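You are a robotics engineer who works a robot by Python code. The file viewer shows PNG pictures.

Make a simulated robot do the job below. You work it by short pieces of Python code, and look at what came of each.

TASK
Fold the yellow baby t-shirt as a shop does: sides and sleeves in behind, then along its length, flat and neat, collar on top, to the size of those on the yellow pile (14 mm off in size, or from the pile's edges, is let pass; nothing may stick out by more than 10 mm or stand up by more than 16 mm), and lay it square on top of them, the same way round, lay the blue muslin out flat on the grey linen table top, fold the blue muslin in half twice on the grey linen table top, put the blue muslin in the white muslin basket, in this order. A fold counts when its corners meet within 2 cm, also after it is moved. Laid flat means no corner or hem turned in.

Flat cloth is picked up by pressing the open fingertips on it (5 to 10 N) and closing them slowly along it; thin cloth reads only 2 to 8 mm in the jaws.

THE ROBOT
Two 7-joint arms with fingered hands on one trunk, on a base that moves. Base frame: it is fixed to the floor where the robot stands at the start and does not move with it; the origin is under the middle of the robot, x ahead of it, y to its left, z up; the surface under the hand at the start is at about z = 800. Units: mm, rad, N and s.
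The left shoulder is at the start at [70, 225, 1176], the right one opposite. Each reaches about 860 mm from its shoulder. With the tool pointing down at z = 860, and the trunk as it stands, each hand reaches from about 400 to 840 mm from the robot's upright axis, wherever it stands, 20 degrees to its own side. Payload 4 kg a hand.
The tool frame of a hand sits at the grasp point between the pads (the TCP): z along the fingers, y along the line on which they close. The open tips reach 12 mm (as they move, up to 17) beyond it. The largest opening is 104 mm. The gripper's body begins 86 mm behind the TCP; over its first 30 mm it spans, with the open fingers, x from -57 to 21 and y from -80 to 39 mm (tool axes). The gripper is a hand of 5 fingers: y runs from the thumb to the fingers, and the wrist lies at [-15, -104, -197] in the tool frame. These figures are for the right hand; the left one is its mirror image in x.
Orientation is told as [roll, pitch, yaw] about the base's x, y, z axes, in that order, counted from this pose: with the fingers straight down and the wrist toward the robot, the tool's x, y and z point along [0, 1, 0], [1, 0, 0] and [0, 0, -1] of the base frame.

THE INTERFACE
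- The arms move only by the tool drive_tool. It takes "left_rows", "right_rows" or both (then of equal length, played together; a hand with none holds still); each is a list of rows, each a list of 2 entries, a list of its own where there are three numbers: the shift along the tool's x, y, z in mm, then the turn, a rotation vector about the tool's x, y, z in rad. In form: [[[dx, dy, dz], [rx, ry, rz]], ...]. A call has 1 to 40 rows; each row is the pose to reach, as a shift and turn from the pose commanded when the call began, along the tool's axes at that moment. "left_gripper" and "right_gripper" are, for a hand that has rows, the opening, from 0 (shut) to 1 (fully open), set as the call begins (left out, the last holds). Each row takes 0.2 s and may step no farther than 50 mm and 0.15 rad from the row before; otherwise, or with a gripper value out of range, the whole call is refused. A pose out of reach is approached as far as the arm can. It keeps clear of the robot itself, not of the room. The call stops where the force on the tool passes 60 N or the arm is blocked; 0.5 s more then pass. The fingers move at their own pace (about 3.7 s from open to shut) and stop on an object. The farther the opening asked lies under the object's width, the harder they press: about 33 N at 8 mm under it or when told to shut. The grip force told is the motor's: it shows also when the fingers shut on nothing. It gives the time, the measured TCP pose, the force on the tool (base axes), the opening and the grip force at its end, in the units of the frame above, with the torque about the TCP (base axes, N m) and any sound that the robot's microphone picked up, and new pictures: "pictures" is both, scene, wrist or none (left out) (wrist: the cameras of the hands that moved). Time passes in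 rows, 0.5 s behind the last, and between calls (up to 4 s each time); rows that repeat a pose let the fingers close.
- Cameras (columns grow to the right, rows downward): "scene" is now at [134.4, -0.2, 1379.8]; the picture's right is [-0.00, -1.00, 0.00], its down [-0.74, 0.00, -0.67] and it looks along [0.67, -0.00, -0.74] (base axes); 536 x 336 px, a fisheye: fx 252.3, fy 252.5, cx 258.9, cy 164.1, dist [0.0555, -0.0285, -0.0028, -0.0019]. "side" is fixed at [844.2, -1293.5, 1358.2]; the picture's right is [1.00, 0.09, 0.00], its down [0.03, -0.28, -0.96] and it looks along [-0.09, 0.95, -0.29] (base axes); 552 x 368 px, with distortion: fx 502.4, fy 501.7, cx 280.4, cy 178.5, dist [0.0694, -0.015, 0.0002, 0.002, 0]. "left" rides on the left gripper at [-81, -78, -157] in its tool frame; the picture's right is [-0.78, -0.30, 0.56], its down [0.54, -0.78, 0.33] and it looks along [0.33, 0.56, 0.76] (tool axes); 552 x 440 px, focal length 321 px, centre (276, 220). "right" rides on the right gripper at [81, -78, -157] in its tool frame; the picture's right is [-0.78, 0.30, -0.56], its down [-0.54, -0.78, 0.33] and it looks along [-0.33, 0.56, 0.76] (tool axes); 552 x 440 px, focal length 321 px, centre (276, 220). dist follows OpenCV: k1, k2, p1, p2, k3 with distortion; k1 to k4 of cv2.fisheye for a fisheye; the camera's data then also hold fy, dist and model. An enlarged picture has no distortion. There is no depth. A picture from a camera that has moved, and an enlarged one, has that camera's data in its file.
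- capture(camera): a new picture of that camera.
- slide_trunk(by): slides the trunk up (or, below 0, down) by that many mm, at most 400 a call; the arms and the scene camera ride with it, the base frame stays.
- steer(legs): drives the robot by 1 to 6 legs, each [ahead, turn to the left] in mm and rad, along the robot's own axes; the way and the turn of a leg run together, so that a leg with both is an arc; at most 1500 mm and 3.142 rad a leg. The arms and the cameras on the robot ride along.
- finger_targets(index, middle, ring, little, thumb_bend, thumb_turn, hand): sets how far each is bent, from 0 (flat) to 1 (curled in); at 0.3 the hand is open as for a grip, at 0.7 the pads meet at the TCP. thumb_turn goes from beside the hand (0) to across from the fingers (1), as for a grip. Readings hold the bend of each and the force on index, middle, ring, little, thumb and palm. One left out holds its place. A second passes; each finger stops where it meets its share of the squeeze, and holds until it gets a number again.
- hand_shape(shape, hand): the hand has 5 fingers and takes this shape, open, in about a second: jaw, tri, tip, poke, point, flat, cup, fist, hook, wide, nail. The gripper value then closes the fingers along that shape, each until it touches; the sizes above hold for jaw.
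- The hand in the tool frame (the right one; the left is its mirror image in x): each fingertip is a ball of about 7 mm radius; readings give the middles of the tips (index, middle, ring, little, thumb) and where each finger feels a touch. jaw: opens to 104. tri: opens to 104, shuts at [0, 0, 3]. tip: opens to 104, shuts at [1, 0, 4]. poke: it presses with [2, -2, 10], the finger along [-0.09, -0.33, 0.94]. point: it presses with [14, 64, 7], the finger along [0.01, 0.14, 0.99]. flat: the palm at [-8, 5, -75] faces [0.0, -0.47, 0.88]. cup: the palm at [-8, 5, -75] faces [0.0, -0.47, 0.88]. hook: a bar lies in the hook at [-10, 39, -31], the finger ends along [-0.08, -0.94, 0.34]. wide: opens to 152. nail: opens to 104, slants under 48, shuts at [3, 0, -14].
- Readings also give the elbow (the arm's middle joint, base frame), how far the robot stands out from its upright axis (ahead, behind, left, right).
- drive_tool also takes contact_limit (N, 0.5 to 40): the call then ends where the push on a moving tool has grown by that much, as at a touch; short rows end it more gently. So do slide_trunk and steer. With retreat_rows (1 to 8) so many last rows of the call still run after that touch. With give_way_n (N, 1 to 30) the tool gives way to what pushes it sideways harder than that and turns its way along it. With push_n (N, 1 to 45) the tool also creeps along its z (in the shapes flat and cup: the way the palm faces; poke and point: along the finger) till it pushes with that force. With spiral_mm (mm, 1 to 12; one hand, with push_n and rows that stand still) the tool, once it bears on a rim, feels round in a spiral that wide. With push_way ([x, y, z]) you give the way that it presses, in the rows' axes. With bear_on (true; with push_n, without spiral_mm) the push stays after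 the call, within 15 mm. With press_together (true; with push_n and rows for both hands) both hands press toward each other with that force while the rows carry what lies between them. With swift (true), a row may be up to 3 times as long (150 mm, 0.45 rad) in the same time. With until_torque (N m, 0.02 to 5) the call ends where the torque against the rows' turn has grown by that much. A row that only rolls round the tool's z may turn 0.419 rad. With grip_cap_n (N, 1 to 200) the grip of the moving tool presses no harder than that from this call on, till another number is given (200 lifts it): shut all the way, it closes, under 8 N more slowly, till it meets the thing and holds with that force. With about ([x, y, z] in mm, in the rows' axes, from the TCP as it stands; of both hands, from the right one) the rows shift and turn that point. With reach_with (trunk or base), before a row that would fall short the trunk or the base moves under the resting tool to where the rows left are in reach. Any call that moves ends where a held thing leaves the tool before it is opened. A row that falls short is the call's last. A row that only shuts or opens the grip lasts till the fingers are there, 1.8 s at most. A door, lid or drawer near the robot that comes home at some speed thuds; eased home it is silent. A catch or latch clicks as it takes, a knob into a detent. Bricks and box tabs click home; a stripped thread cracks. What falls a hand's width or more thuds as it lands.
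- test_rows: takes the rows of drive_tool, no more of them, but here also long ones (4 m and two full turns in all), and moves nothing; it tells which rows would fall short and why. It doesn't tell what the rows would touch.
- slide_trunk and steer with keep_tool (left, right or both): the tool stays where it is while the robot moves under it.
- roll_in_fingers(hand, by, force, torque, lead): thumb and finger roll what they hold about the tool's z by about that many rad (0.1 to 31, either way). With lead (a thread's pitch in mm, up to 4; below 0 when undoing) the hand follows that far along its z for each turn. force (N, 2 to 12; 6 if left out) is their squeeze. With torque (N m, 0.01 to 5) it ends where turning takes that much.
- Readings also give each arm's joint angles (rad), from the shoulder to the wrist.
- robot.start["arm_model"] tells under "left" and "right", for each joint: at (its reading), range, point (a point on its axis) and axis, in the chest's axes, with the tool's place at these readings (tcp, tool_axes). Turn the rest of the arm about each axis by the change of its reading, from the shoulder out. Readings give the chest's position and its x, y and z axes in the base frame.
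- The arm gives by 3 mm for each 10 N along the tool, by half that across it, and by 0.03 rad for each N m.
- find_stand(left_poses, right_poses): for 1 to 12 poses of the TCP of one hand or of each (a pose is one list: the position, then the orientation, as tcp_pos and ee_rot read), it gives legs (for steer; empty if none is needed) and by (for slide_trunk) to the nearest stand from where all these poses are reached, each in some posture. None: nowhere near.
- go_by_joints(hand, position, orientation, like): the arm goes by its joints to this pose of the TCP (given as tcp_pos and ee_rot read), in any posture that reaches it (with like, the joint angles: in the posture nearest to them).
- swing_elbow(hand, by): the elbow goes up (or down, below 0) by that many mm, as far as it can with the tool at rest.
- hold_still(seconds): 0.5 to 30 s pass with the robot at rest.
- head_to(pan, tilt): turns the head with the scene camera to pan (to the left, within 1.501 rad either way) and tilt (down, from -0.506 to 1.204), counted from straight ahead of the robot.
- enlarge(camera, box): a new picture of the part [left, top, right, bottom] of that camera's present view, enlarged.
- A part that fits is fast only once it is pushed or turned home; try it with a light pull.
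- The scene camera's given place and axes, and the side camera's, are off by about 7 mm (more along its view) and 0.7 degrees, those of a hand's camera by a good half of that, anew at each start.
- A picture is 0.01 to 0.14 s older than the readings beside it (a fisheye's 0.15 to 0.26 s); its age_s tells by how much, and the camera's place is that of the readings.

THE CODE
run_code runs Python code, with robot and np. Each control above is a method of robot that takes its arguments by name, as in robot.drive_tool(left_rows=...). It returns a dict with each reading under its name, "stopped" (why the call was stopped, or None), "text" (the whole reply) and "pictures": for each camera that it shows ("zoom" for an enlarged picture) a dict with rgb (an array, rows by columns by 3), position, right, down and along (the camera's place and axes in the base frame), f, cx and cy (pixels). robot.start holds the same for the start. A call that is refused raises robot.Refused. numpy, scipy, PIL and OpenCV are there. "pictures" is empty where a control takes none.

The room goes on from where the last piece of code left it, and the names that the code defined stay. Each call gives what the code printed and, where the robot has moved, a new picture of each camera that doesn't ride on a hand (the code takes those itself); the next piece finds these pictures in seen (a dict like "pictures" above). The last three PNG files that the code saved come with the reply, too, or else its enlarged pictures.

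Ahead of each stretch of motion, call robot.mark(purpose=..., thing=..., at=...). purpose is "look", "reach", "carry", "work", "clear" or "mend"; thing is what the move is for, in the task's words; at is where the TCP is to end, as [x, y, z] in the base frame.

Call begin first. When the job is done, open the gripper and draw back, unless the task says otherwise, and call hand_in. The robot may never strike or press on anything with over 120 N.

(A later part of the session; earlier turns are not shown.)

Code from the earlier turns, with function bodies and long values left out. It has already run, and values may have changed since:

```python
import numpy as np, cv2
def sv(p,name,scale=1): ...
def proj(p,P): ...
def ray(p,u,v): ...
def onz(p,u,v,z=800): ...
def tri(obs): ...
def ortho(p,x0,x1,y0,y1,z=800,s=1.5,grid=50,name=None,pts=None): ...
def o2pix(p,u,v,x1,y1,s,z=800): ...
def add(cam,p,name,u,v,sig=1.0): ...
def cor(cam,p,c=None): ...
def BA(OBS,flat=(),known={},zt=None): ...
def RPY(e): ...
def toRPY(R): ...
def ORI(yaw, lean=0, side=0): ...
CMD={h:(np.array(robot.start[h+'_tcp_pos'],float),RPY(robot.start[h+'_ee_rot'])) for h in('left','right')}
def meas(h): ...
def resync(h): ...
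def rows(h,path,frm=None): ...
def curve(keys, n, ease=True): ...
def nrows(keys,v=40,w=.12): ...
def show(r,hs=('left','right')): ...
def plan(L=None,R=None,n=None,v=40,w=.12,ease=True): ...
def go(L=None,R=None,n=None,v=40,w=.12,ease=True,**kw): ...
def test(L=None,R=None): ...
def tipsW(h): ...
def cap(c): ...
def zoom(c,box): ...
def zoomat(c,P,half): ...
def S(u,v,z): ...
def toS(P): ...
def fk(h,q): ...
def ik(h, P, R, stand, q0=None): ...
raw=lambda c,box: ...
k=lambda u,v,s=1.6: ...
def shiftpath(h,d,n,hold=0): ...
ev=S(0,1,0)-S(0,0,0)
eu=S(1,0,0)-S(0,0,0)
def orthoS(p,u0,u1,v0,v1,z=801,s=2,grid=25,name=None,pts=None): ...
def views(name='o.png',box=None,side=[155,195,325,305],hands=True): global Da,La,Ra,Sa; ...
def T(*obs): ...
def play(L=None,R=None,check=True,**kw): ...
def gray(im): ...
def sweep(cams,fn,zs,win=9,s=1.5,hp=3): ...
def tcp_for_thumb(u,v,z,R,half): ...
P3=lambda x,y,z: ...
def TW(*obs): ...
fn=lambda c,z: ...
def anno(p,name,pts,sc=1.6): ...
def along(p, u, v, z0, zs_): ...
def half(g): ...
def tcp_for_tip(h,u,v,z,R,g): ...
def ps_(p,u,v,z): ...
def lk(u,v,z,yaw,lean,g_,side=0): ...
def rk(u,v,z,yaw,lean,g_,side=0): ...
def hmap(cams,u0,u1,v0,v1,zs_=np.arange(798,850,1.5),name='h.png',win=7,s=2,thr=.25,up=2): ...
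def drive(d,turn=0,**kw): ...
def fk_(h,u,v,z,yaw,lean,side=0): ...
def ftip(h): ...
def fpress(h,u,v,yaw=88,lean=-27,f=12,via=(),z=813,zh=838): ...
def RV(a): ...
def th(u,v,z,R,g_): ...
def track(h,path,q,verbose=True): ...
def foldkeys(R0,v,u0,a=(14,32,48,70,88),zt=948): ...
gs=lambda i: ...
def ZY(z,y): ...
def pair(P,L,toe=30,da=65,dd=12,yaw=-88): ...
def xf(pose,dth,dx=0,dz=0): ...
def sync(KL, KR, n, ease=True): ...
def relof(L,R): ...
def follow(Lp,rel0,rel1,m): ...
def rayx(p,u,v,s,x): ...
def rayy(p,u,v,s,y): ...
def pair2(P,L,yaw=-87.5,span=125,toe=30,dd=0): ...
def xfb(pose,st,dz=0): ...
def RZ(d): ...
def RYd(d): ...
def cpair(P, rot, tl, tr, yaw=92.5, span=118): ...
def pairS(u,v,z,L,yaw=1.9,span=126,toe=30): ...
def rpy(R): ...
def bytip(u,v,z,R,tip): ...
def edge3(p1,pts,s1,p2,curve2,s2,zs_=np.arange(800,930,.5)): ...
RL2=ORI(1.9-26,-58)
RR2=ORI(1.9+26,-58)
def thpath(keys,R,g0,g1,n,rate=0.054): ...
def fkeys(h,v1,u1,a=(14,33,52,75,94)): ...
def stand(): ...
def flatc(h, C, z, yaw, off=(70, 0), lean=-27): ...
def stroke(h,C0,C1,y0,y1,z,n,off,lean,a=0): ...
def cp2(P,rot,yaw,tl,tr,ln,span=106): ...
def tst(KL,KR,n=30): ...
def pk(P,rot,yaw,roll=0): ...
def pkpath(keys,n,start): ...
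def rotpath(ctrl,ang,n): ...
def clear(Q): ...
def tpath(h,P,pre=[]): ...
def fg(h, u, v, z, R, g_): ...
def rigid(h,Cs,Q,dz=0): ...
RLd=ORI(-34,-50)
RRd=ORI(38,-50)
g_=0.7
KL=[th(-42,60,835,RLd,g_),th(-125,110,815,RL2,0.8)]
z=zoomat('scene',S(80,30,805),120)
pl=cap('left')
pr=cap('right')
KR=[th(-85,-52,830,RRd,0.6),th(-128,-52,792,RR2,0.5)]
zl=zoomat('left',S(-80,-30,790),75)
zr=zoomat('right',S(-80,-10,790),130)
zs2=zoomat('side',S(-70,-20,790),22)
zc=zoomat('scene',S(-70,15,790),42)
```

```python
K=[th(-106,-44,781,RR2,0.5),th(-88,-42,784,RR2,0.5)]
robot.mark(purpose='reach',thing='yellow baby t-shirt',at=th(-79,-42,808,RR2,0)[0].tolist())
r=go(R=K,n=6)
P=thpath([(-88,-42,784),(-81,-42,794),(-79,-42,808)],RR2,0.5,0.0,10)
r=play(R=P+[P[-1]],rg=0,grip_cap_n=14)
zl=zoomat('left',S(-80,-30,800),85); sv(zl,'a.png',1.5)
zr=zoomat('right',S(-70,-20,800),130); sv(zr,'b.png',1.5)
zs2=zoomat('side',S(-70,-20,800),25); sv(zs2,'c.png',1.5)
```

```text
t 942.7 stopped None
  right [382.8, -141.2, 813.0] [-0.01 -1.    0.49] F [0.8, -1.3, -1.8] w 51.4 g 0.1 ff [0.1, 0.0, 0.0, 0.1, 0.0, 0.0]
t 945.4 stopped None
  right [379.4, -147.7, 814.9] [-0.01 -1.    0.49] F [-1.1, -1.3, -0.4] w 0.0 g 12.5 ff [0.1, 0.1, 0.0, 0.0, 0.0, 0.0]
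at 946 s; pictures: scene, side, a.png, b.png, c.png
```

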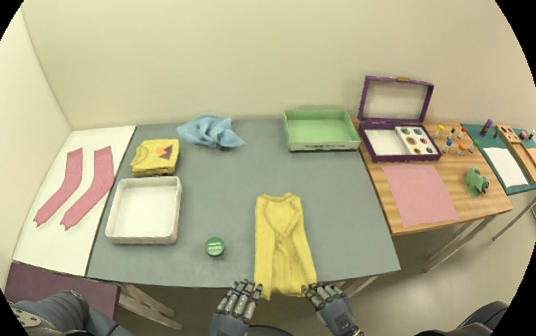

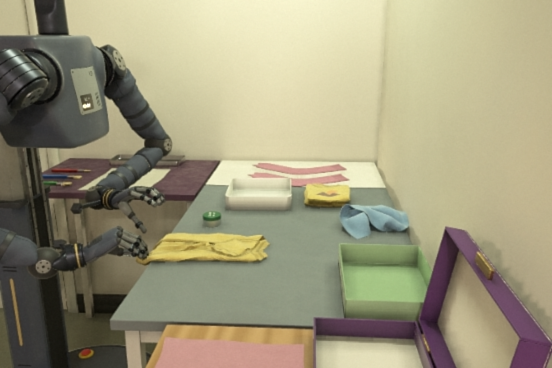

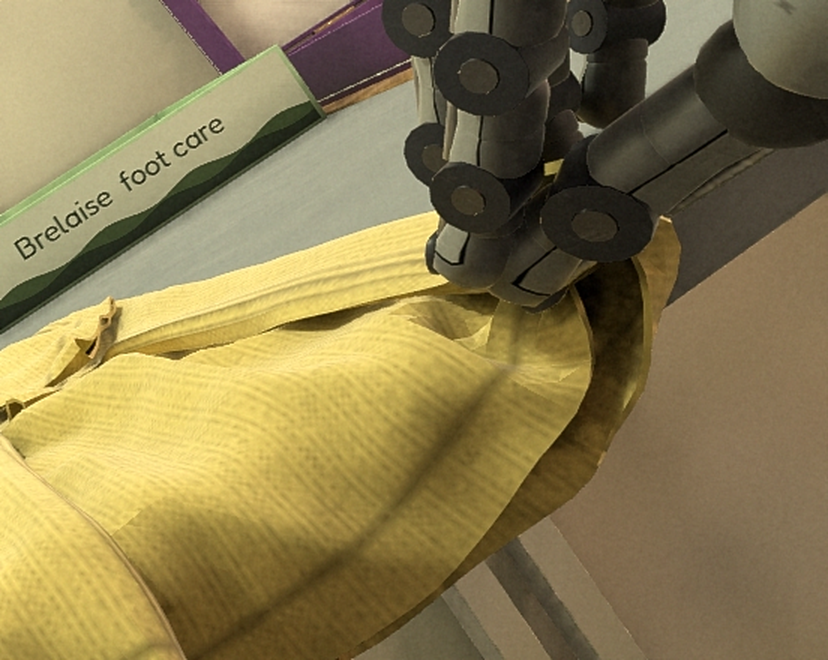

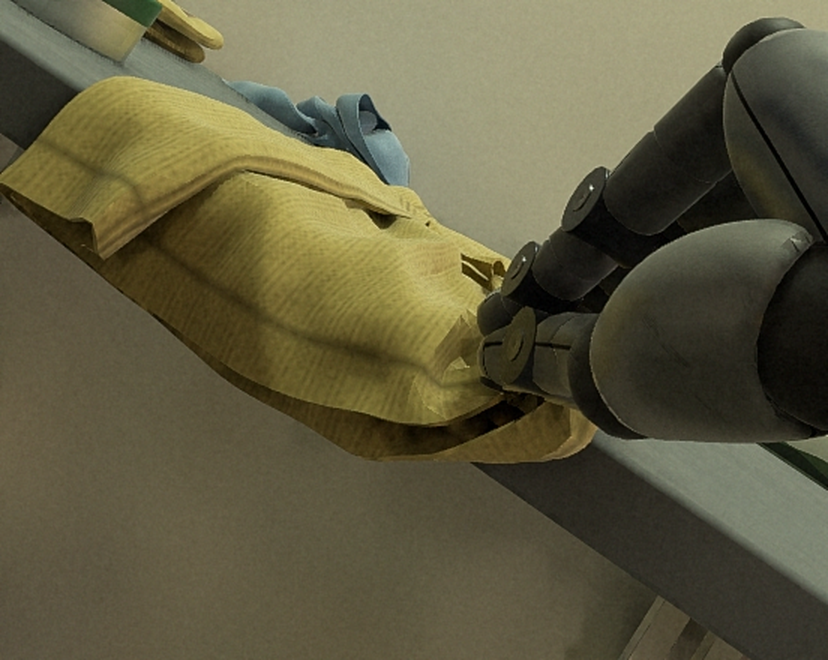

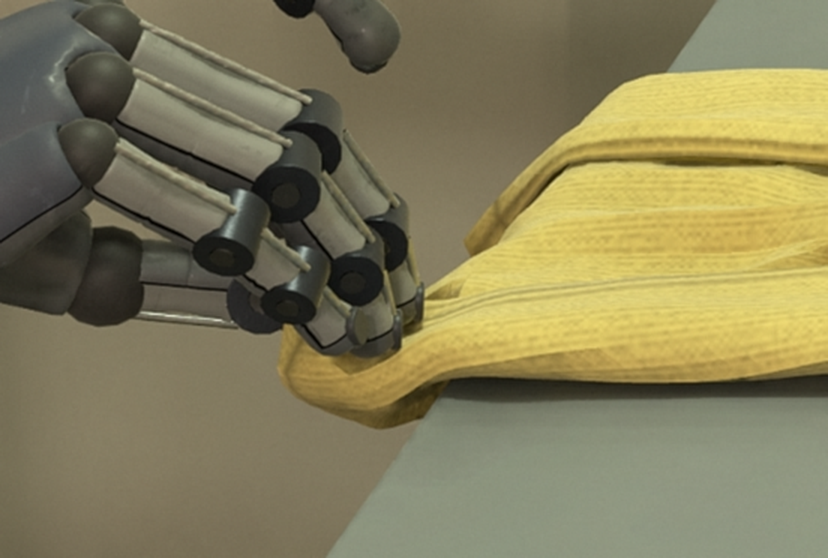

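```python
p0,R0=CMD['right']
robot.mark(purpose='work',thing='yellow baby t-shirt',at=(p0+45*ev).tolist())
r=go(R=[(p0+[0,0,18]+4*ev,R0),(p0+[0,0,30]+22*ev,R0)],n=6)
zl=zoomat('left',S(-80,-20,810),100); sv(zl,'a.png',1.5)
zr=zoomat('right',S(-70,-10,810),150); sv(zr,'b.png',1.5)
z=zoomat('scene',S(80,30,805),120); orthoS(z,-110,280,-120,200,805,2.2,name='c.png')
```

```text
t 947.5 stopped None
  right [379.3, -125.3, 845.8] [-0.01 -1.    0.49] F [1.1, -1.6, -0.2] w 0.0 g 13.7 ff [0.0, 0.1, 0.0, 0.0, 0.0, 0.0]
at 948 s; pictures: scene, side, a.png, b.png, c.png
```

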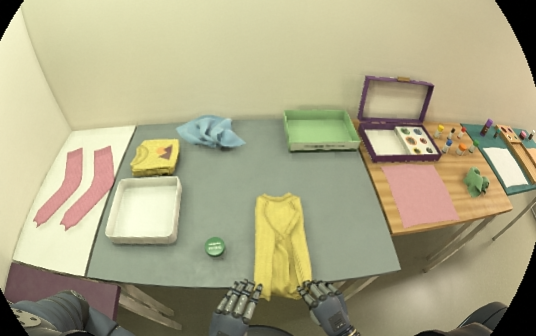

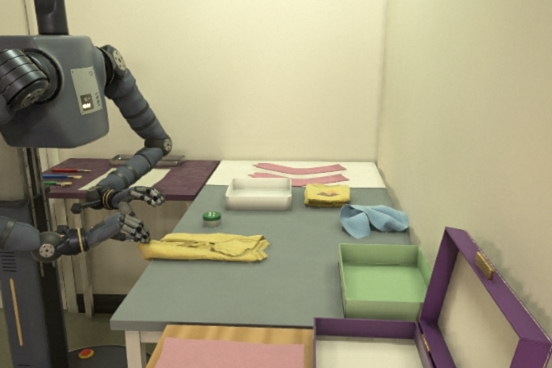

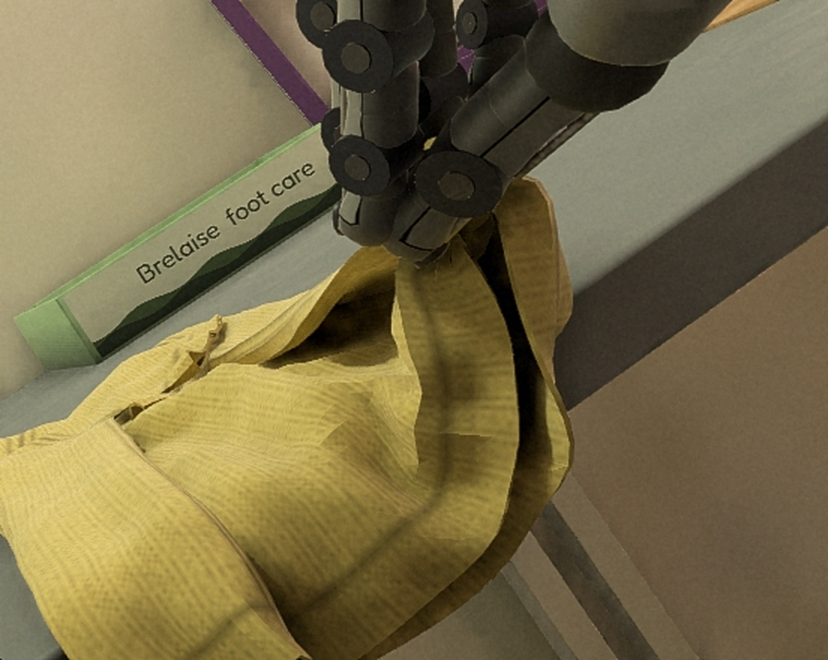

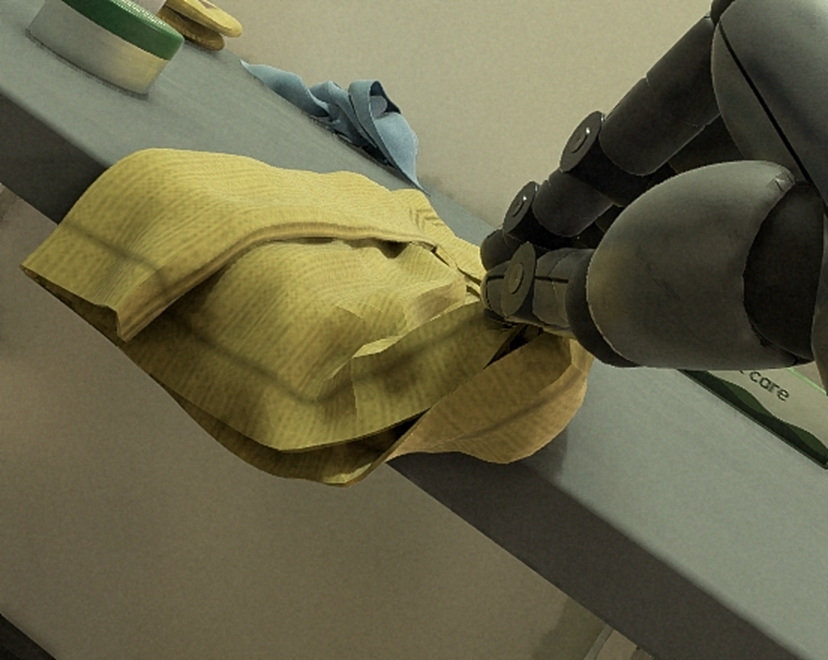

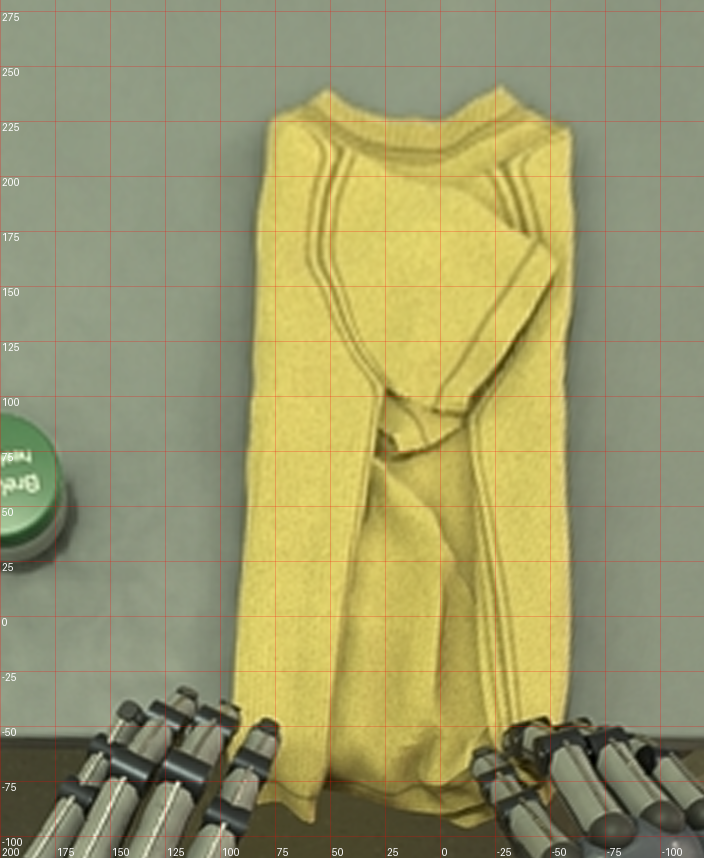

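```python
r=go(R=[(p0+[0,0,22]+40*ev,R0),(p0+[0,0,6]+50*ev-1*eu,R0)],n=6)
zl=zoomat('left',S(-80,0,800),110); sv(zl,'a.png',1.5)
zr=zoomat('right',S(-70,10,800),160); sv(zr,'b.png',1.5)
z=zoomat('scene',S(80,30,805),120); orthoS(z,-110,280,-120,200,805,2.2,name='c.png')
```

```text
t 949.5 stopped None
  right [377.1, -97.7, 821.2] [-0.01 -1.    0.49] F [0.5, -2.2, -0.9] w 0.0 g 13.5 ff [0.0, 0.0, 0.0, 0.1, 0.0, 0.0]
at 950 s; pictures: scene, side, a.png, b.png, c.png
```

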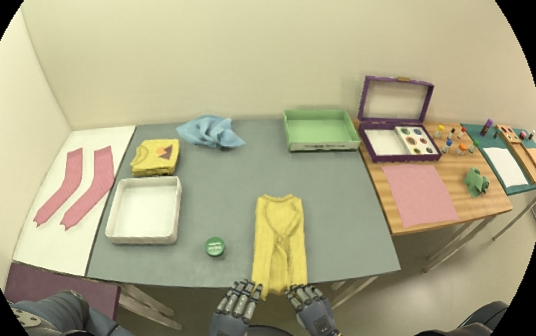

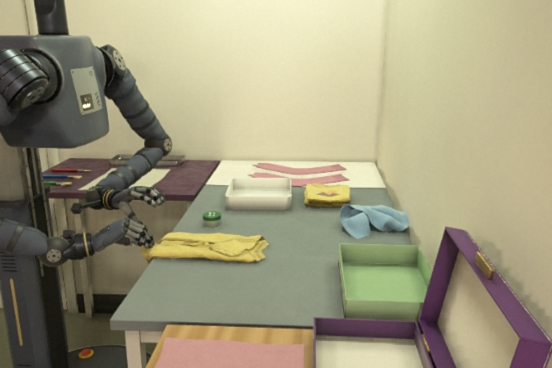

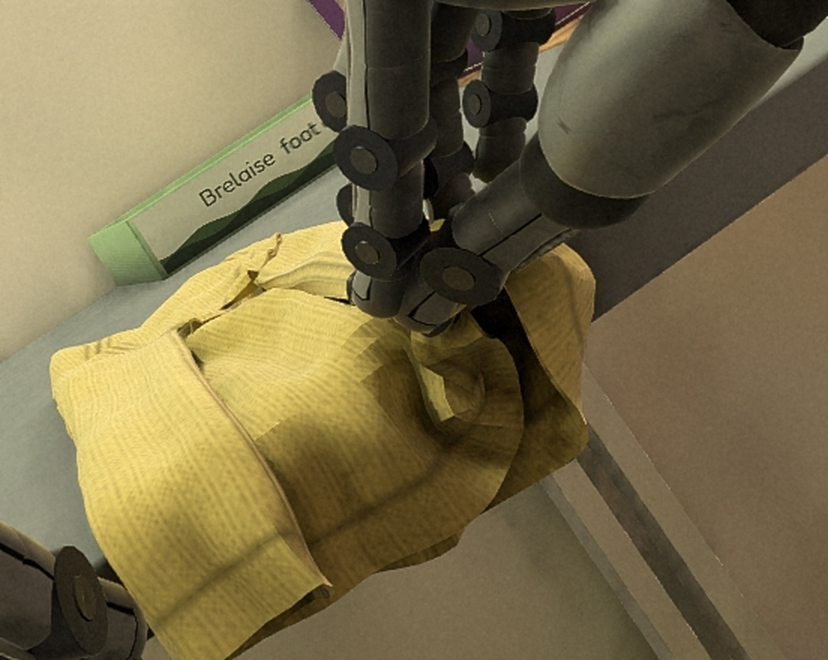

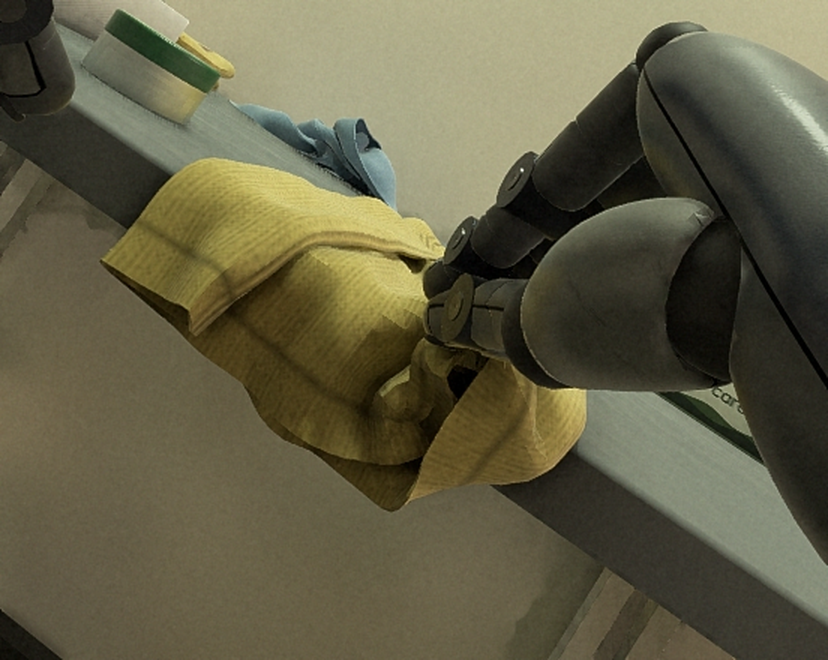

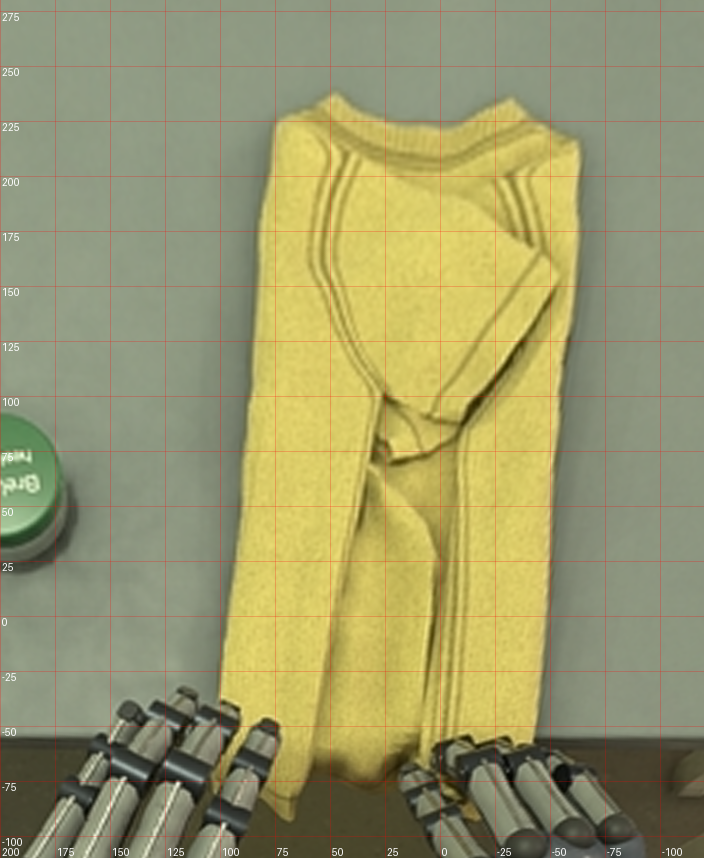

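```python
robot.mark(purpose='clear',thing='yellow baby t-shirt',at=th(-125,-35,755,RR2,.85)[0].tolist())
r=play(R=shiftpath('right',[0,0,2],1,2),rg=0.2)
u_,v_=toS(tipsW('right')[4]); z_=tipsW('right')[4,2]; print(u_,v_,z_)
KR=[th(u_-22,v_-2,z_-6,RR2,0.4),th(u_-45,v_-12,z_-18,RR2,0.6),th(-125,-35,752,RR2,.85)]
KL=[th(-128,108,795,RL2,.85),th(-128,104,775,RL2,.85),th(-125,98,748,RL2,.85)]
print(tst(KL,KR,12))
r=play(**sync(KL,KR,12),rg=0.85)
zl=zoomat('left',S(-75,25,790),150); sv(zl,'a.png',1.5)
zr=zoomat('right',S(-75,25,790),150); sv(zr,'b.png',1.5)
z=zoomat('scene',S(80,30,805),120); orthoS(z,-110,280,-120,200,805,2.2,name='c.png')
```

```text
t 950.6 stopped None
  right [377.0, -97.6, 822.8] [-0.01 -1.    0.49] F [0.6, -2.1, -1.2] w 19.9 g 0.1 ff [0.1, 0.1, 0.1, 0.0, 0.0, 0.1]
-86.69288320774541 4.8917760385612095 805.199775678451
['every row is in reach']
t 953.5 stopped None
  left [352.2, -18.5, 792.7] [-0.   -1.02 -0.42] F [-1.2, -0.6, 4.0] w 90.3 g 0.1 ff [0.0, 0.0, 0.0, 0.0, 0.0, 0.1]
  right [354.2, -131.4, 796.9] [-0.01 -1.    0.49] F [-1.3, -1.6, -0.3] w 88.9 g 0.1 ff [0.0, 0.1, 0.0, 0.0, 0.0, 0.0]
at 953 s; pictures: scene, side, a.png, b.png, c.png
```

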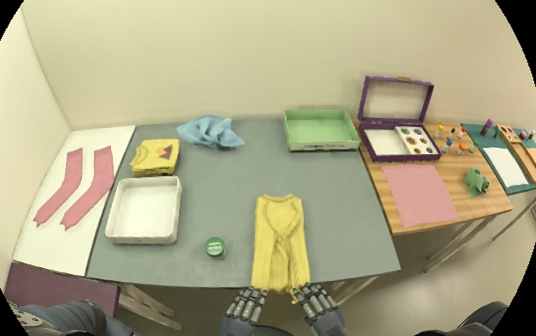

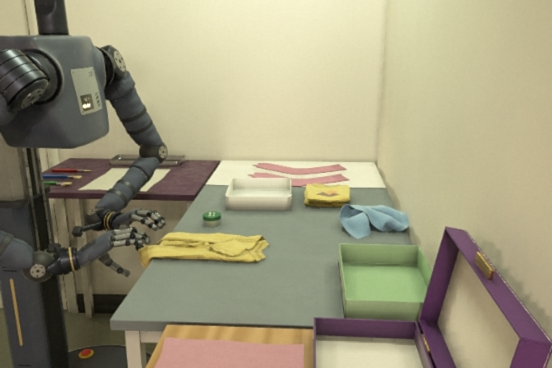

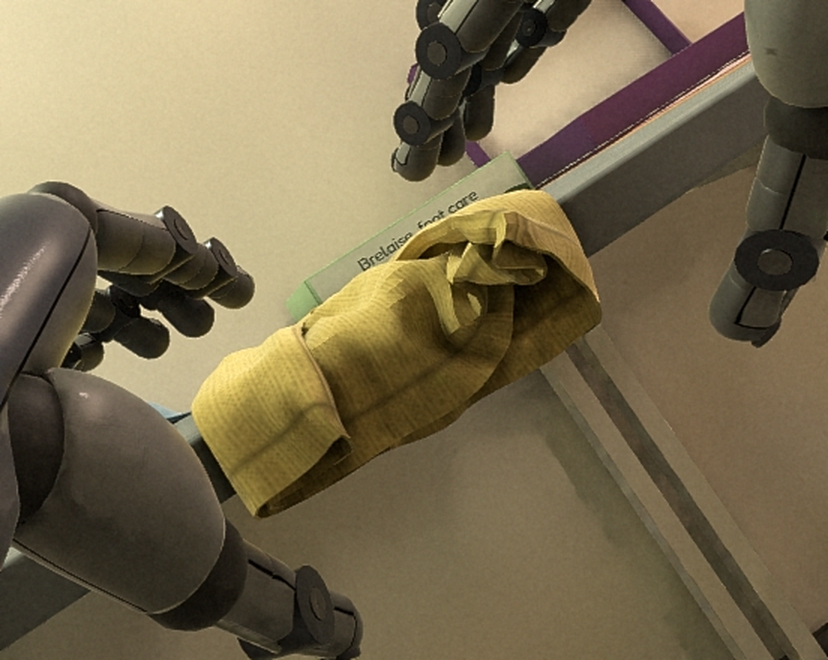

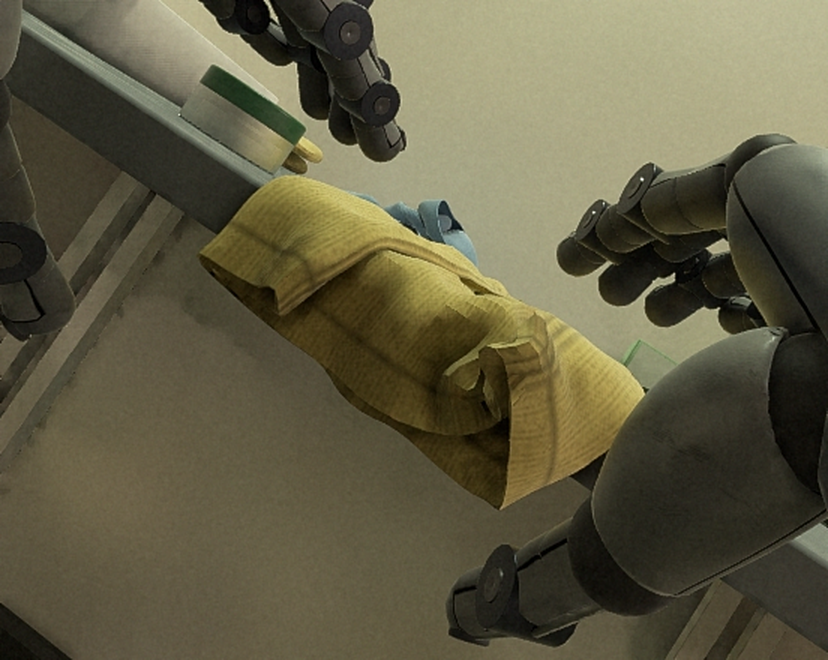

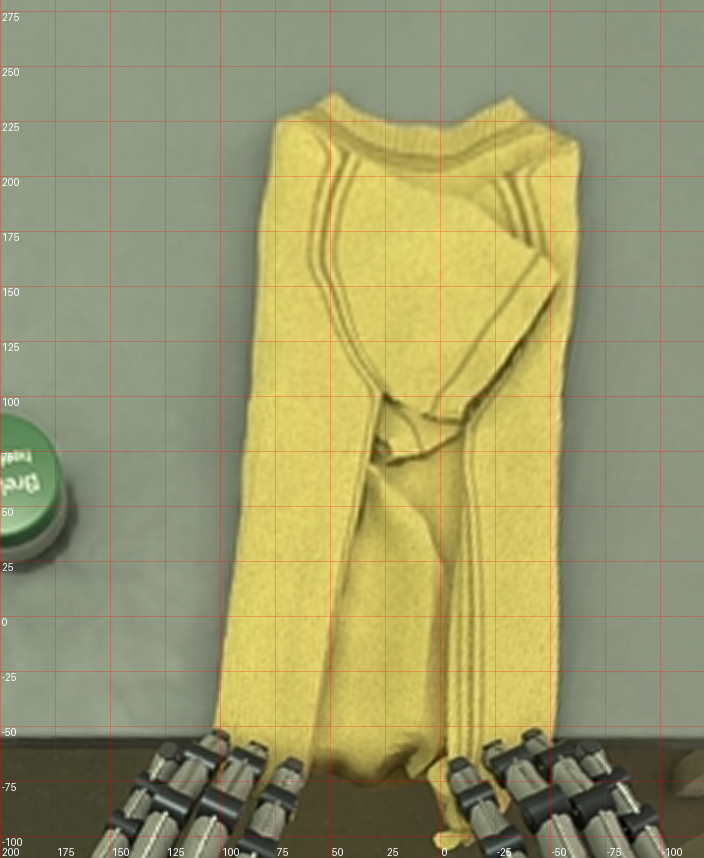

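```python
zl=zoomat('left',S(-85,-12,795),62); sv(zl,'a.png',1.5)
zr=zoomat('right',S(-85,-8,795),75); sv(zr,'b.png',1.5)
zs2=zoomat('side',S(-70,-10,795),22); sv(zs2,'c.png',1.5)
```

```text
at 953 s; pictures: a.png, b.png, c.png
```

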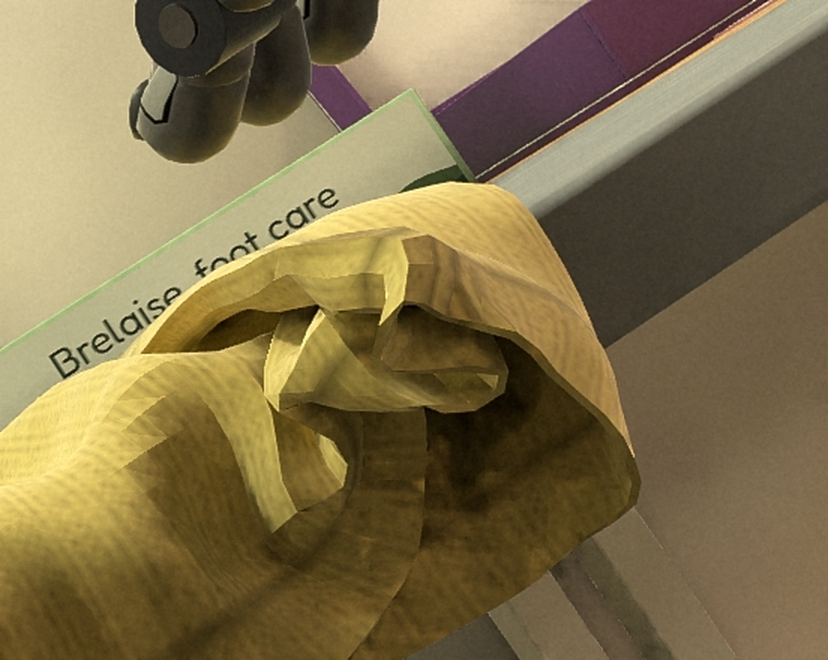

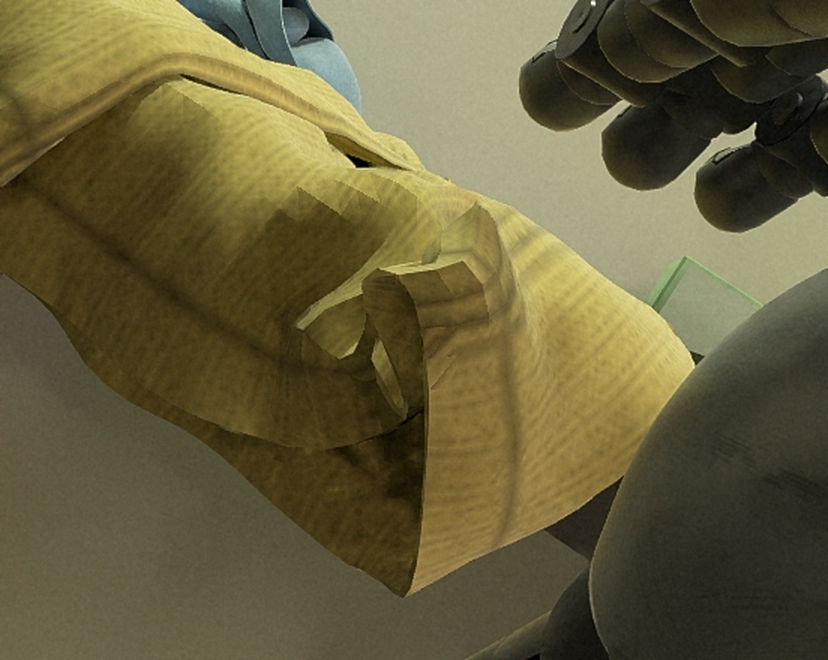

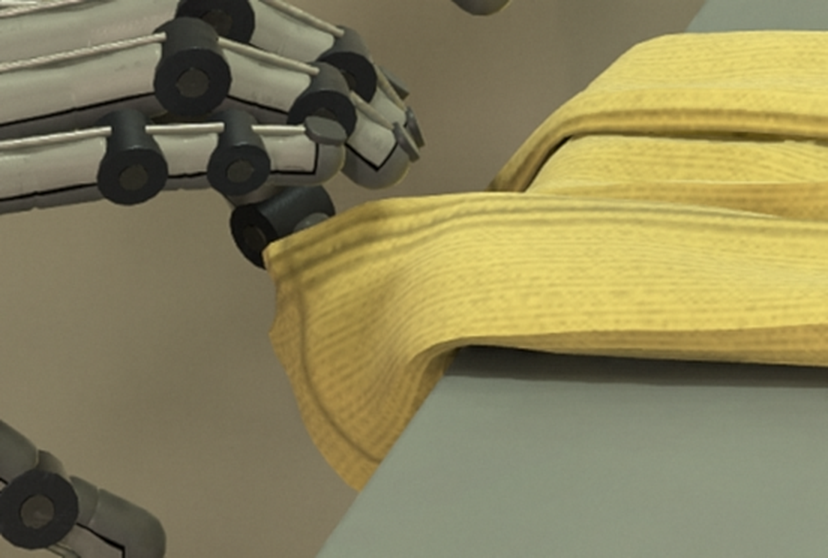

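```python
print('R fold hem',T((zl,637,492,1.5),(zr,405,597,1.5)))
print('R flap end',T((zl,410,232,1.5),(zr,465,262,1.5)))
print('R flap end2',T((zl,385,322,1.5),(zr,365,280,1.5)))
zl2=zoomat('left',S(-75,25,790),150); zr2=zoomat('right',S(-75,25,790),150)
print('L fold hem',T((zl2,260,517,1.5),(zr2,201,259,1.5)))
print('L corner',T((zl2,352,448,1.5),(zr2,280,315,1.5)))
edge3(zl2,[(290,505),(340,480),(400,445),(450,418),(500,388),(550,358),(590,332)],1.5,zr2,[(201,262),(260,318),(325,370),(360,408),(400,432),(450,475),(500,508)],1.5,np.arange(740,830,.5))
```

```text
R fold hem (array([-78.2, -28.8, 760.1]), array([0.5, 0.5]))
R flap end (array([-102.4,  -10.7,  807.5]), array([0.9, 0.9]))
R flap end2 (array([-1.041e+02, -7.000e-01,  7.990e+02]), array([0.1, 0.1]))
L fold hem (array([-69.5, 100.6, 768. ]), array([1.1, 1.1]))
L corner (array([-75.6,  64. , 769.9]), array([0.3, 0.3]))
(290, 505) [-48.  90. 760.] 0.3
(340, 480) [-33.  69. 755.] 0.2
(400, 445) [-45.  45. 756.] 0.1
(450, 418) [-20.  17. 748.] 0.2
(500, 388) [-33.  -3. 750.] 0.1
(550, 358) [-28. -28. 747.] 2.9
(590, 332) [-68. -28. 756.] 6.3
at 953 s; pictures: 2297_zoom.png, 2299_zoom.png
```

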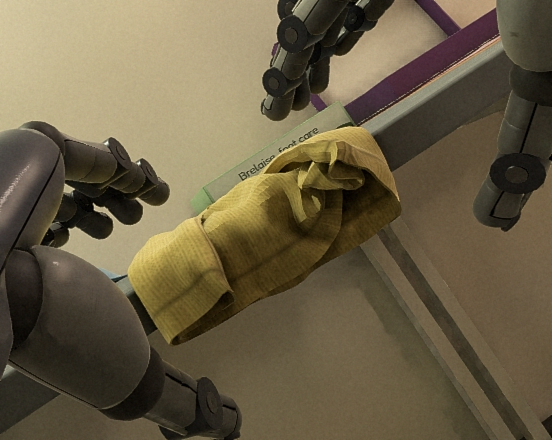

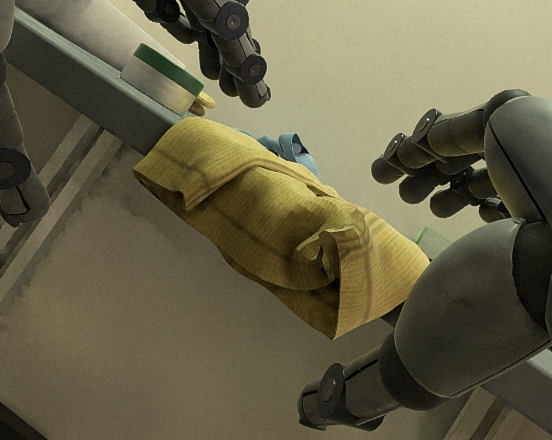

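```python
KL=[th(-85,88,749,RL2,.85),th(-54,84,750,RL2,.85)]
KR=[th(-88,-24,743,RR2,.85),th(-58,-17,744,RR2,.85)]
print(tst(KL,KR,8))
robot.mark(purpose='reach',thing='yellow baby t-shirt',at=th(-73,84,798,RL2,0)[0].tolist())
r=play(**sync(KL,KR,9))
PL=thpath([(-54,84,750),(-57,84,759),(-65,84,768),(-71,84,782)],RL2,.85,.45,8)
PR=thpath([(-58,-17,744),(-61,-17,753),(-70,-18,764),(-78,-20,780)],RR2,.85,.45,8)
r=play(L=PL,R=PR,lg=.45,rg=.45)
zl=zoomat('left',S(-75,35,790),190); zr=zoomat('right',S(-75,25,790),190); sv(zl,'a.png',1.5); sv(zr,'b.png',1.5)
zs2=zoomat('side',S(-70,10,785),25); sv(zs2,'c.png',1.5)
```

```text
['every row is in reach']
t 955.7 stopped None
  left [423.5, -30.0, 795.2] [-0.   -1.02 -0.42] F [-2.3, -1.5, 1.2] w 90.3 g 0.1 ff [0.1, 0.0, 0.0, 0.0, 0.0, 0.0]
  right [420.4, -110.8, 788.5] [-0.01 -1.    0.49] F [-0.2, -2.4, 0.1] w 88.9 g 0.0 ff [0.0, 0.1, 0.1, 0.1, 0.0, 0.0]
t 957.8 stopped None
  left [396.8, -26.6, 808.7] [-0.   -1.02 -0.42] F [-0.5, -0.1, 0.5] w 45.8 g 0.1 ff [0.0, 0.0, 0.0, 0.0, 0.0, 0.0]
  right [391.1, -119.6, 806.6] [-0.02 -1.    0.5 ] F [0.0, -1.3, -0.3] w 27.3 g 1.6 ff [0.1, 0.0, 0.0, 0.0, 0.0, 0.0]
at 958 s; pictures: scene, side, a.png, b.png, c.png
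```

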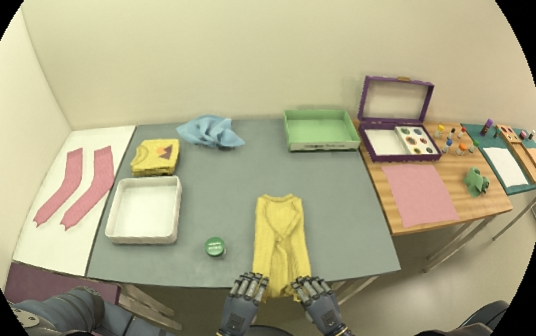

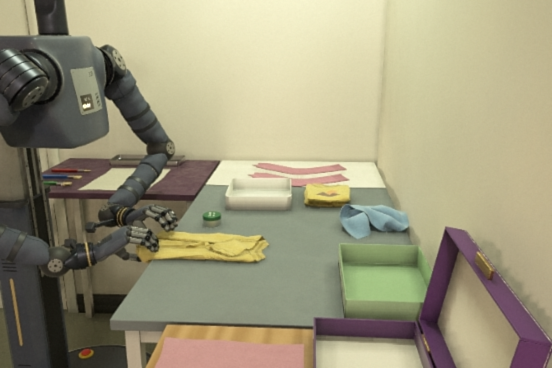

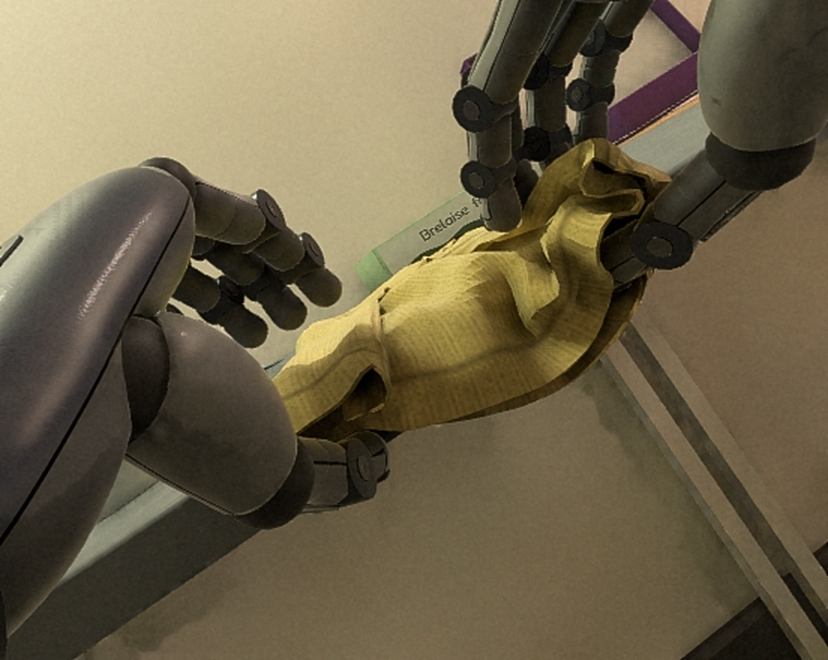

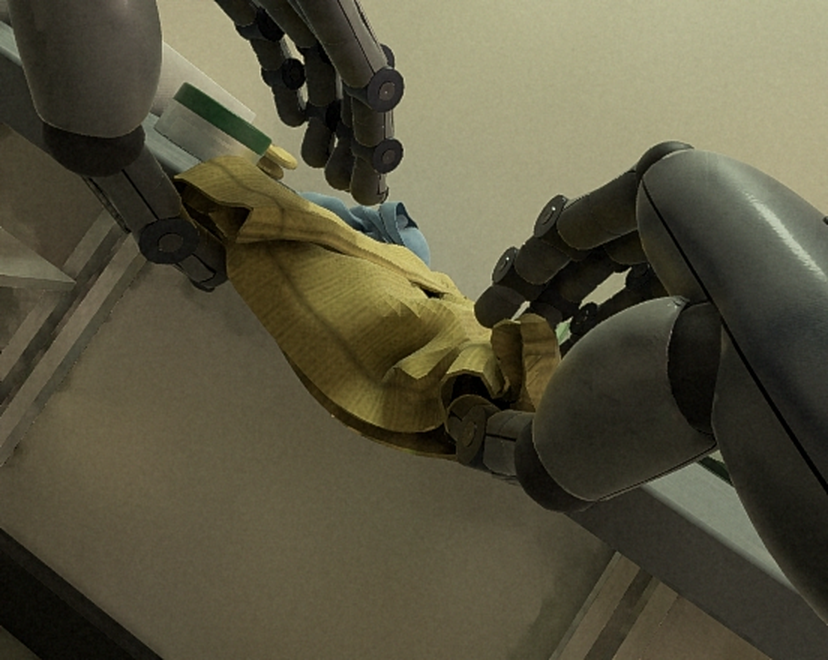

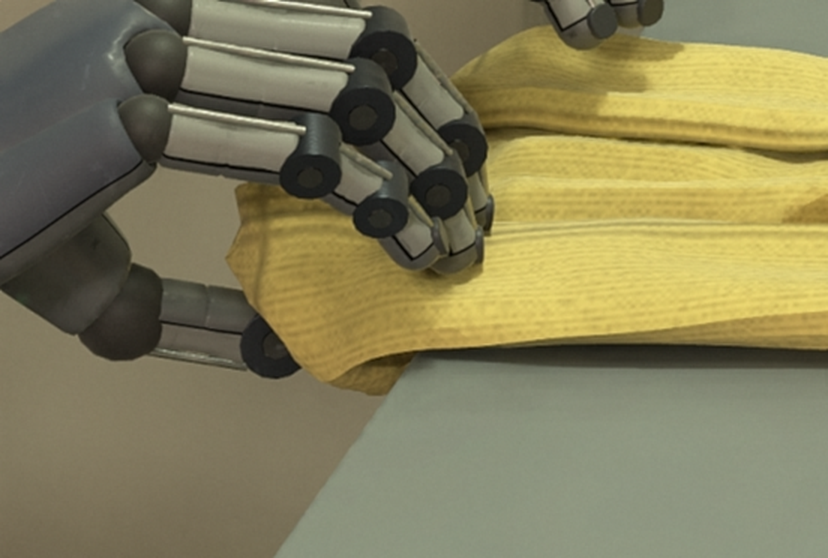

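```python
print(toS(tipsW('right')).round(0),tipsW('right')[:,2].round(0))
zl=zoomat('left',tipsW('right')[4],60); zr=zoomat('right',tipsW('right')[4],70); sv(zl,'a.png',1.5); sv(zr,'b.png',1.5)
zr3=zoomat('right',tipsW('left')[4],70); sv(zr3,'c.png',1.5)
```

```text
[[-58.  -3.]
 [-48. -18.]
 [-46. -35.]
 [-48. -54.]
 [-74. -17.]] [821. 820. 819. 828. 788.]
at 958 s; pictures: a.png, b.png, c.png
```

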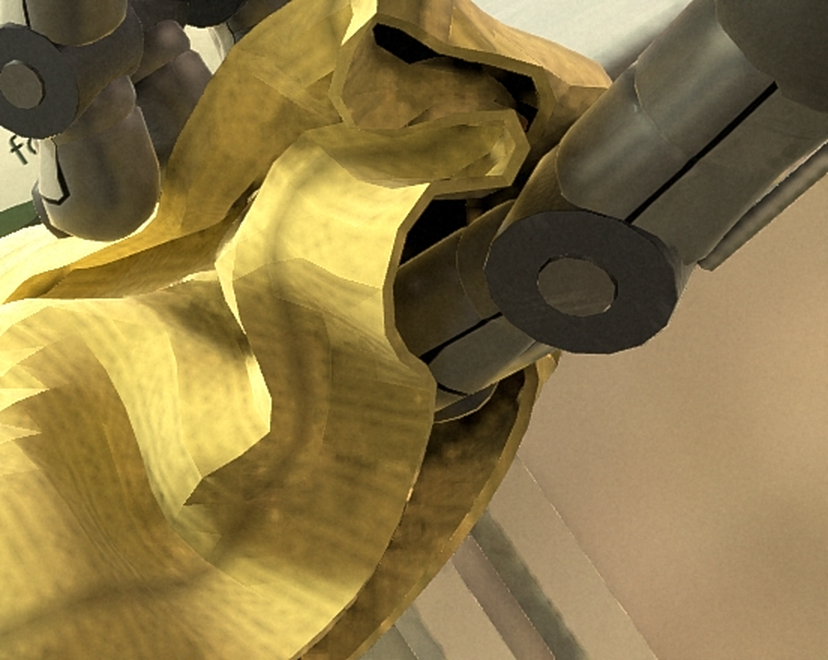

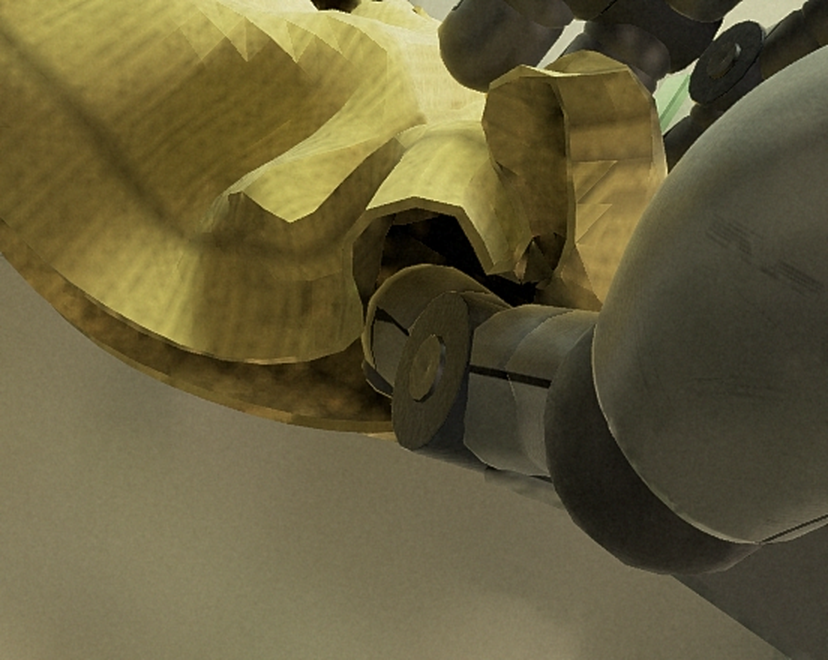

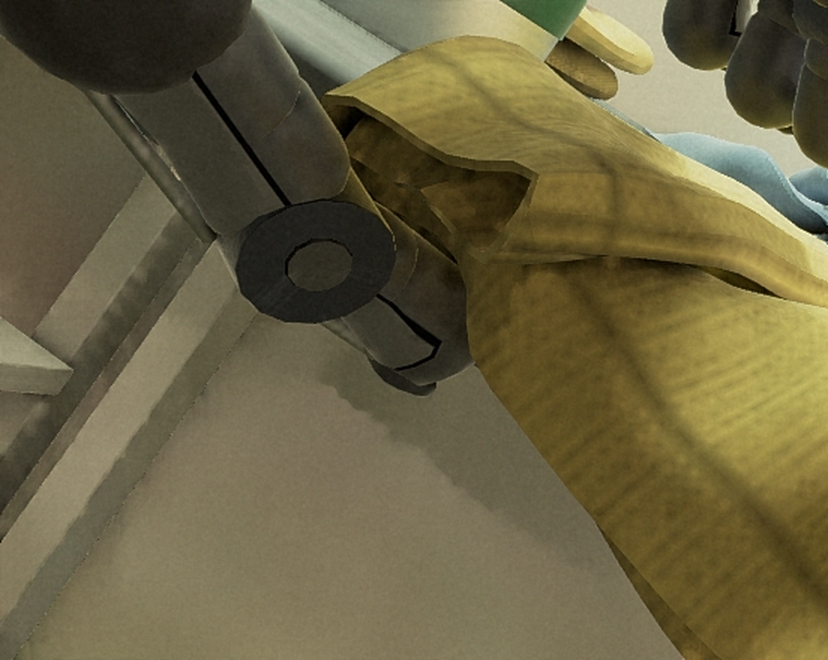

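```python
PL=thpath([(-71,84,782),(-72,84,792),(-72,84,799)],RL2,.45,0,9); PL+= [PL[-1]]
pr0,_=CMD['right']; pr1=S(-67,-15,807)
PR=[(pr0+(pr1-pr0)*min(1,(i+1)/5),RR2) for i in range(10)]
r=play(L=PL,R=PR,lg=0,rg=0,grip_cap_n=14)
print(toS(CMD['left'][0]),toS(CMD['right'][0]))
zl=zoomat('left',S(-75,35,800),190); zr=zoomat('right',S(-75,25,800),190); sv(zl,'a.png',1.5); sv(zr,'b.png',1.5)
z=zoomat('scene',S(80,30,805),120); orthoS(z,-110,280,-120,200,805,2.2,name='c.png')
```

```text
t 960.3 stopped None
  left [383.4, -21.3, 807.1] [-0.   -1.02 -0.42] F [-0.3, -1.0, 4.6] w 0.0 g 14.1 ff [0.0, 0.0, 0.0, 0.0, 0.0, 0.1]
  right [389.0, -120.7, 807.2] [-0.02 -1.01  0.5 ] F [0.6, -1.6, 1.8] w 5.6 g 14.0 ff [0.0, 0.0, 0.0, 0.0, 0.1, 0.0]
[-70.71449964  83.37301958] [-67. -15.]
at 960 s; pictures: scene, side, a.png, b.png, c.png
```

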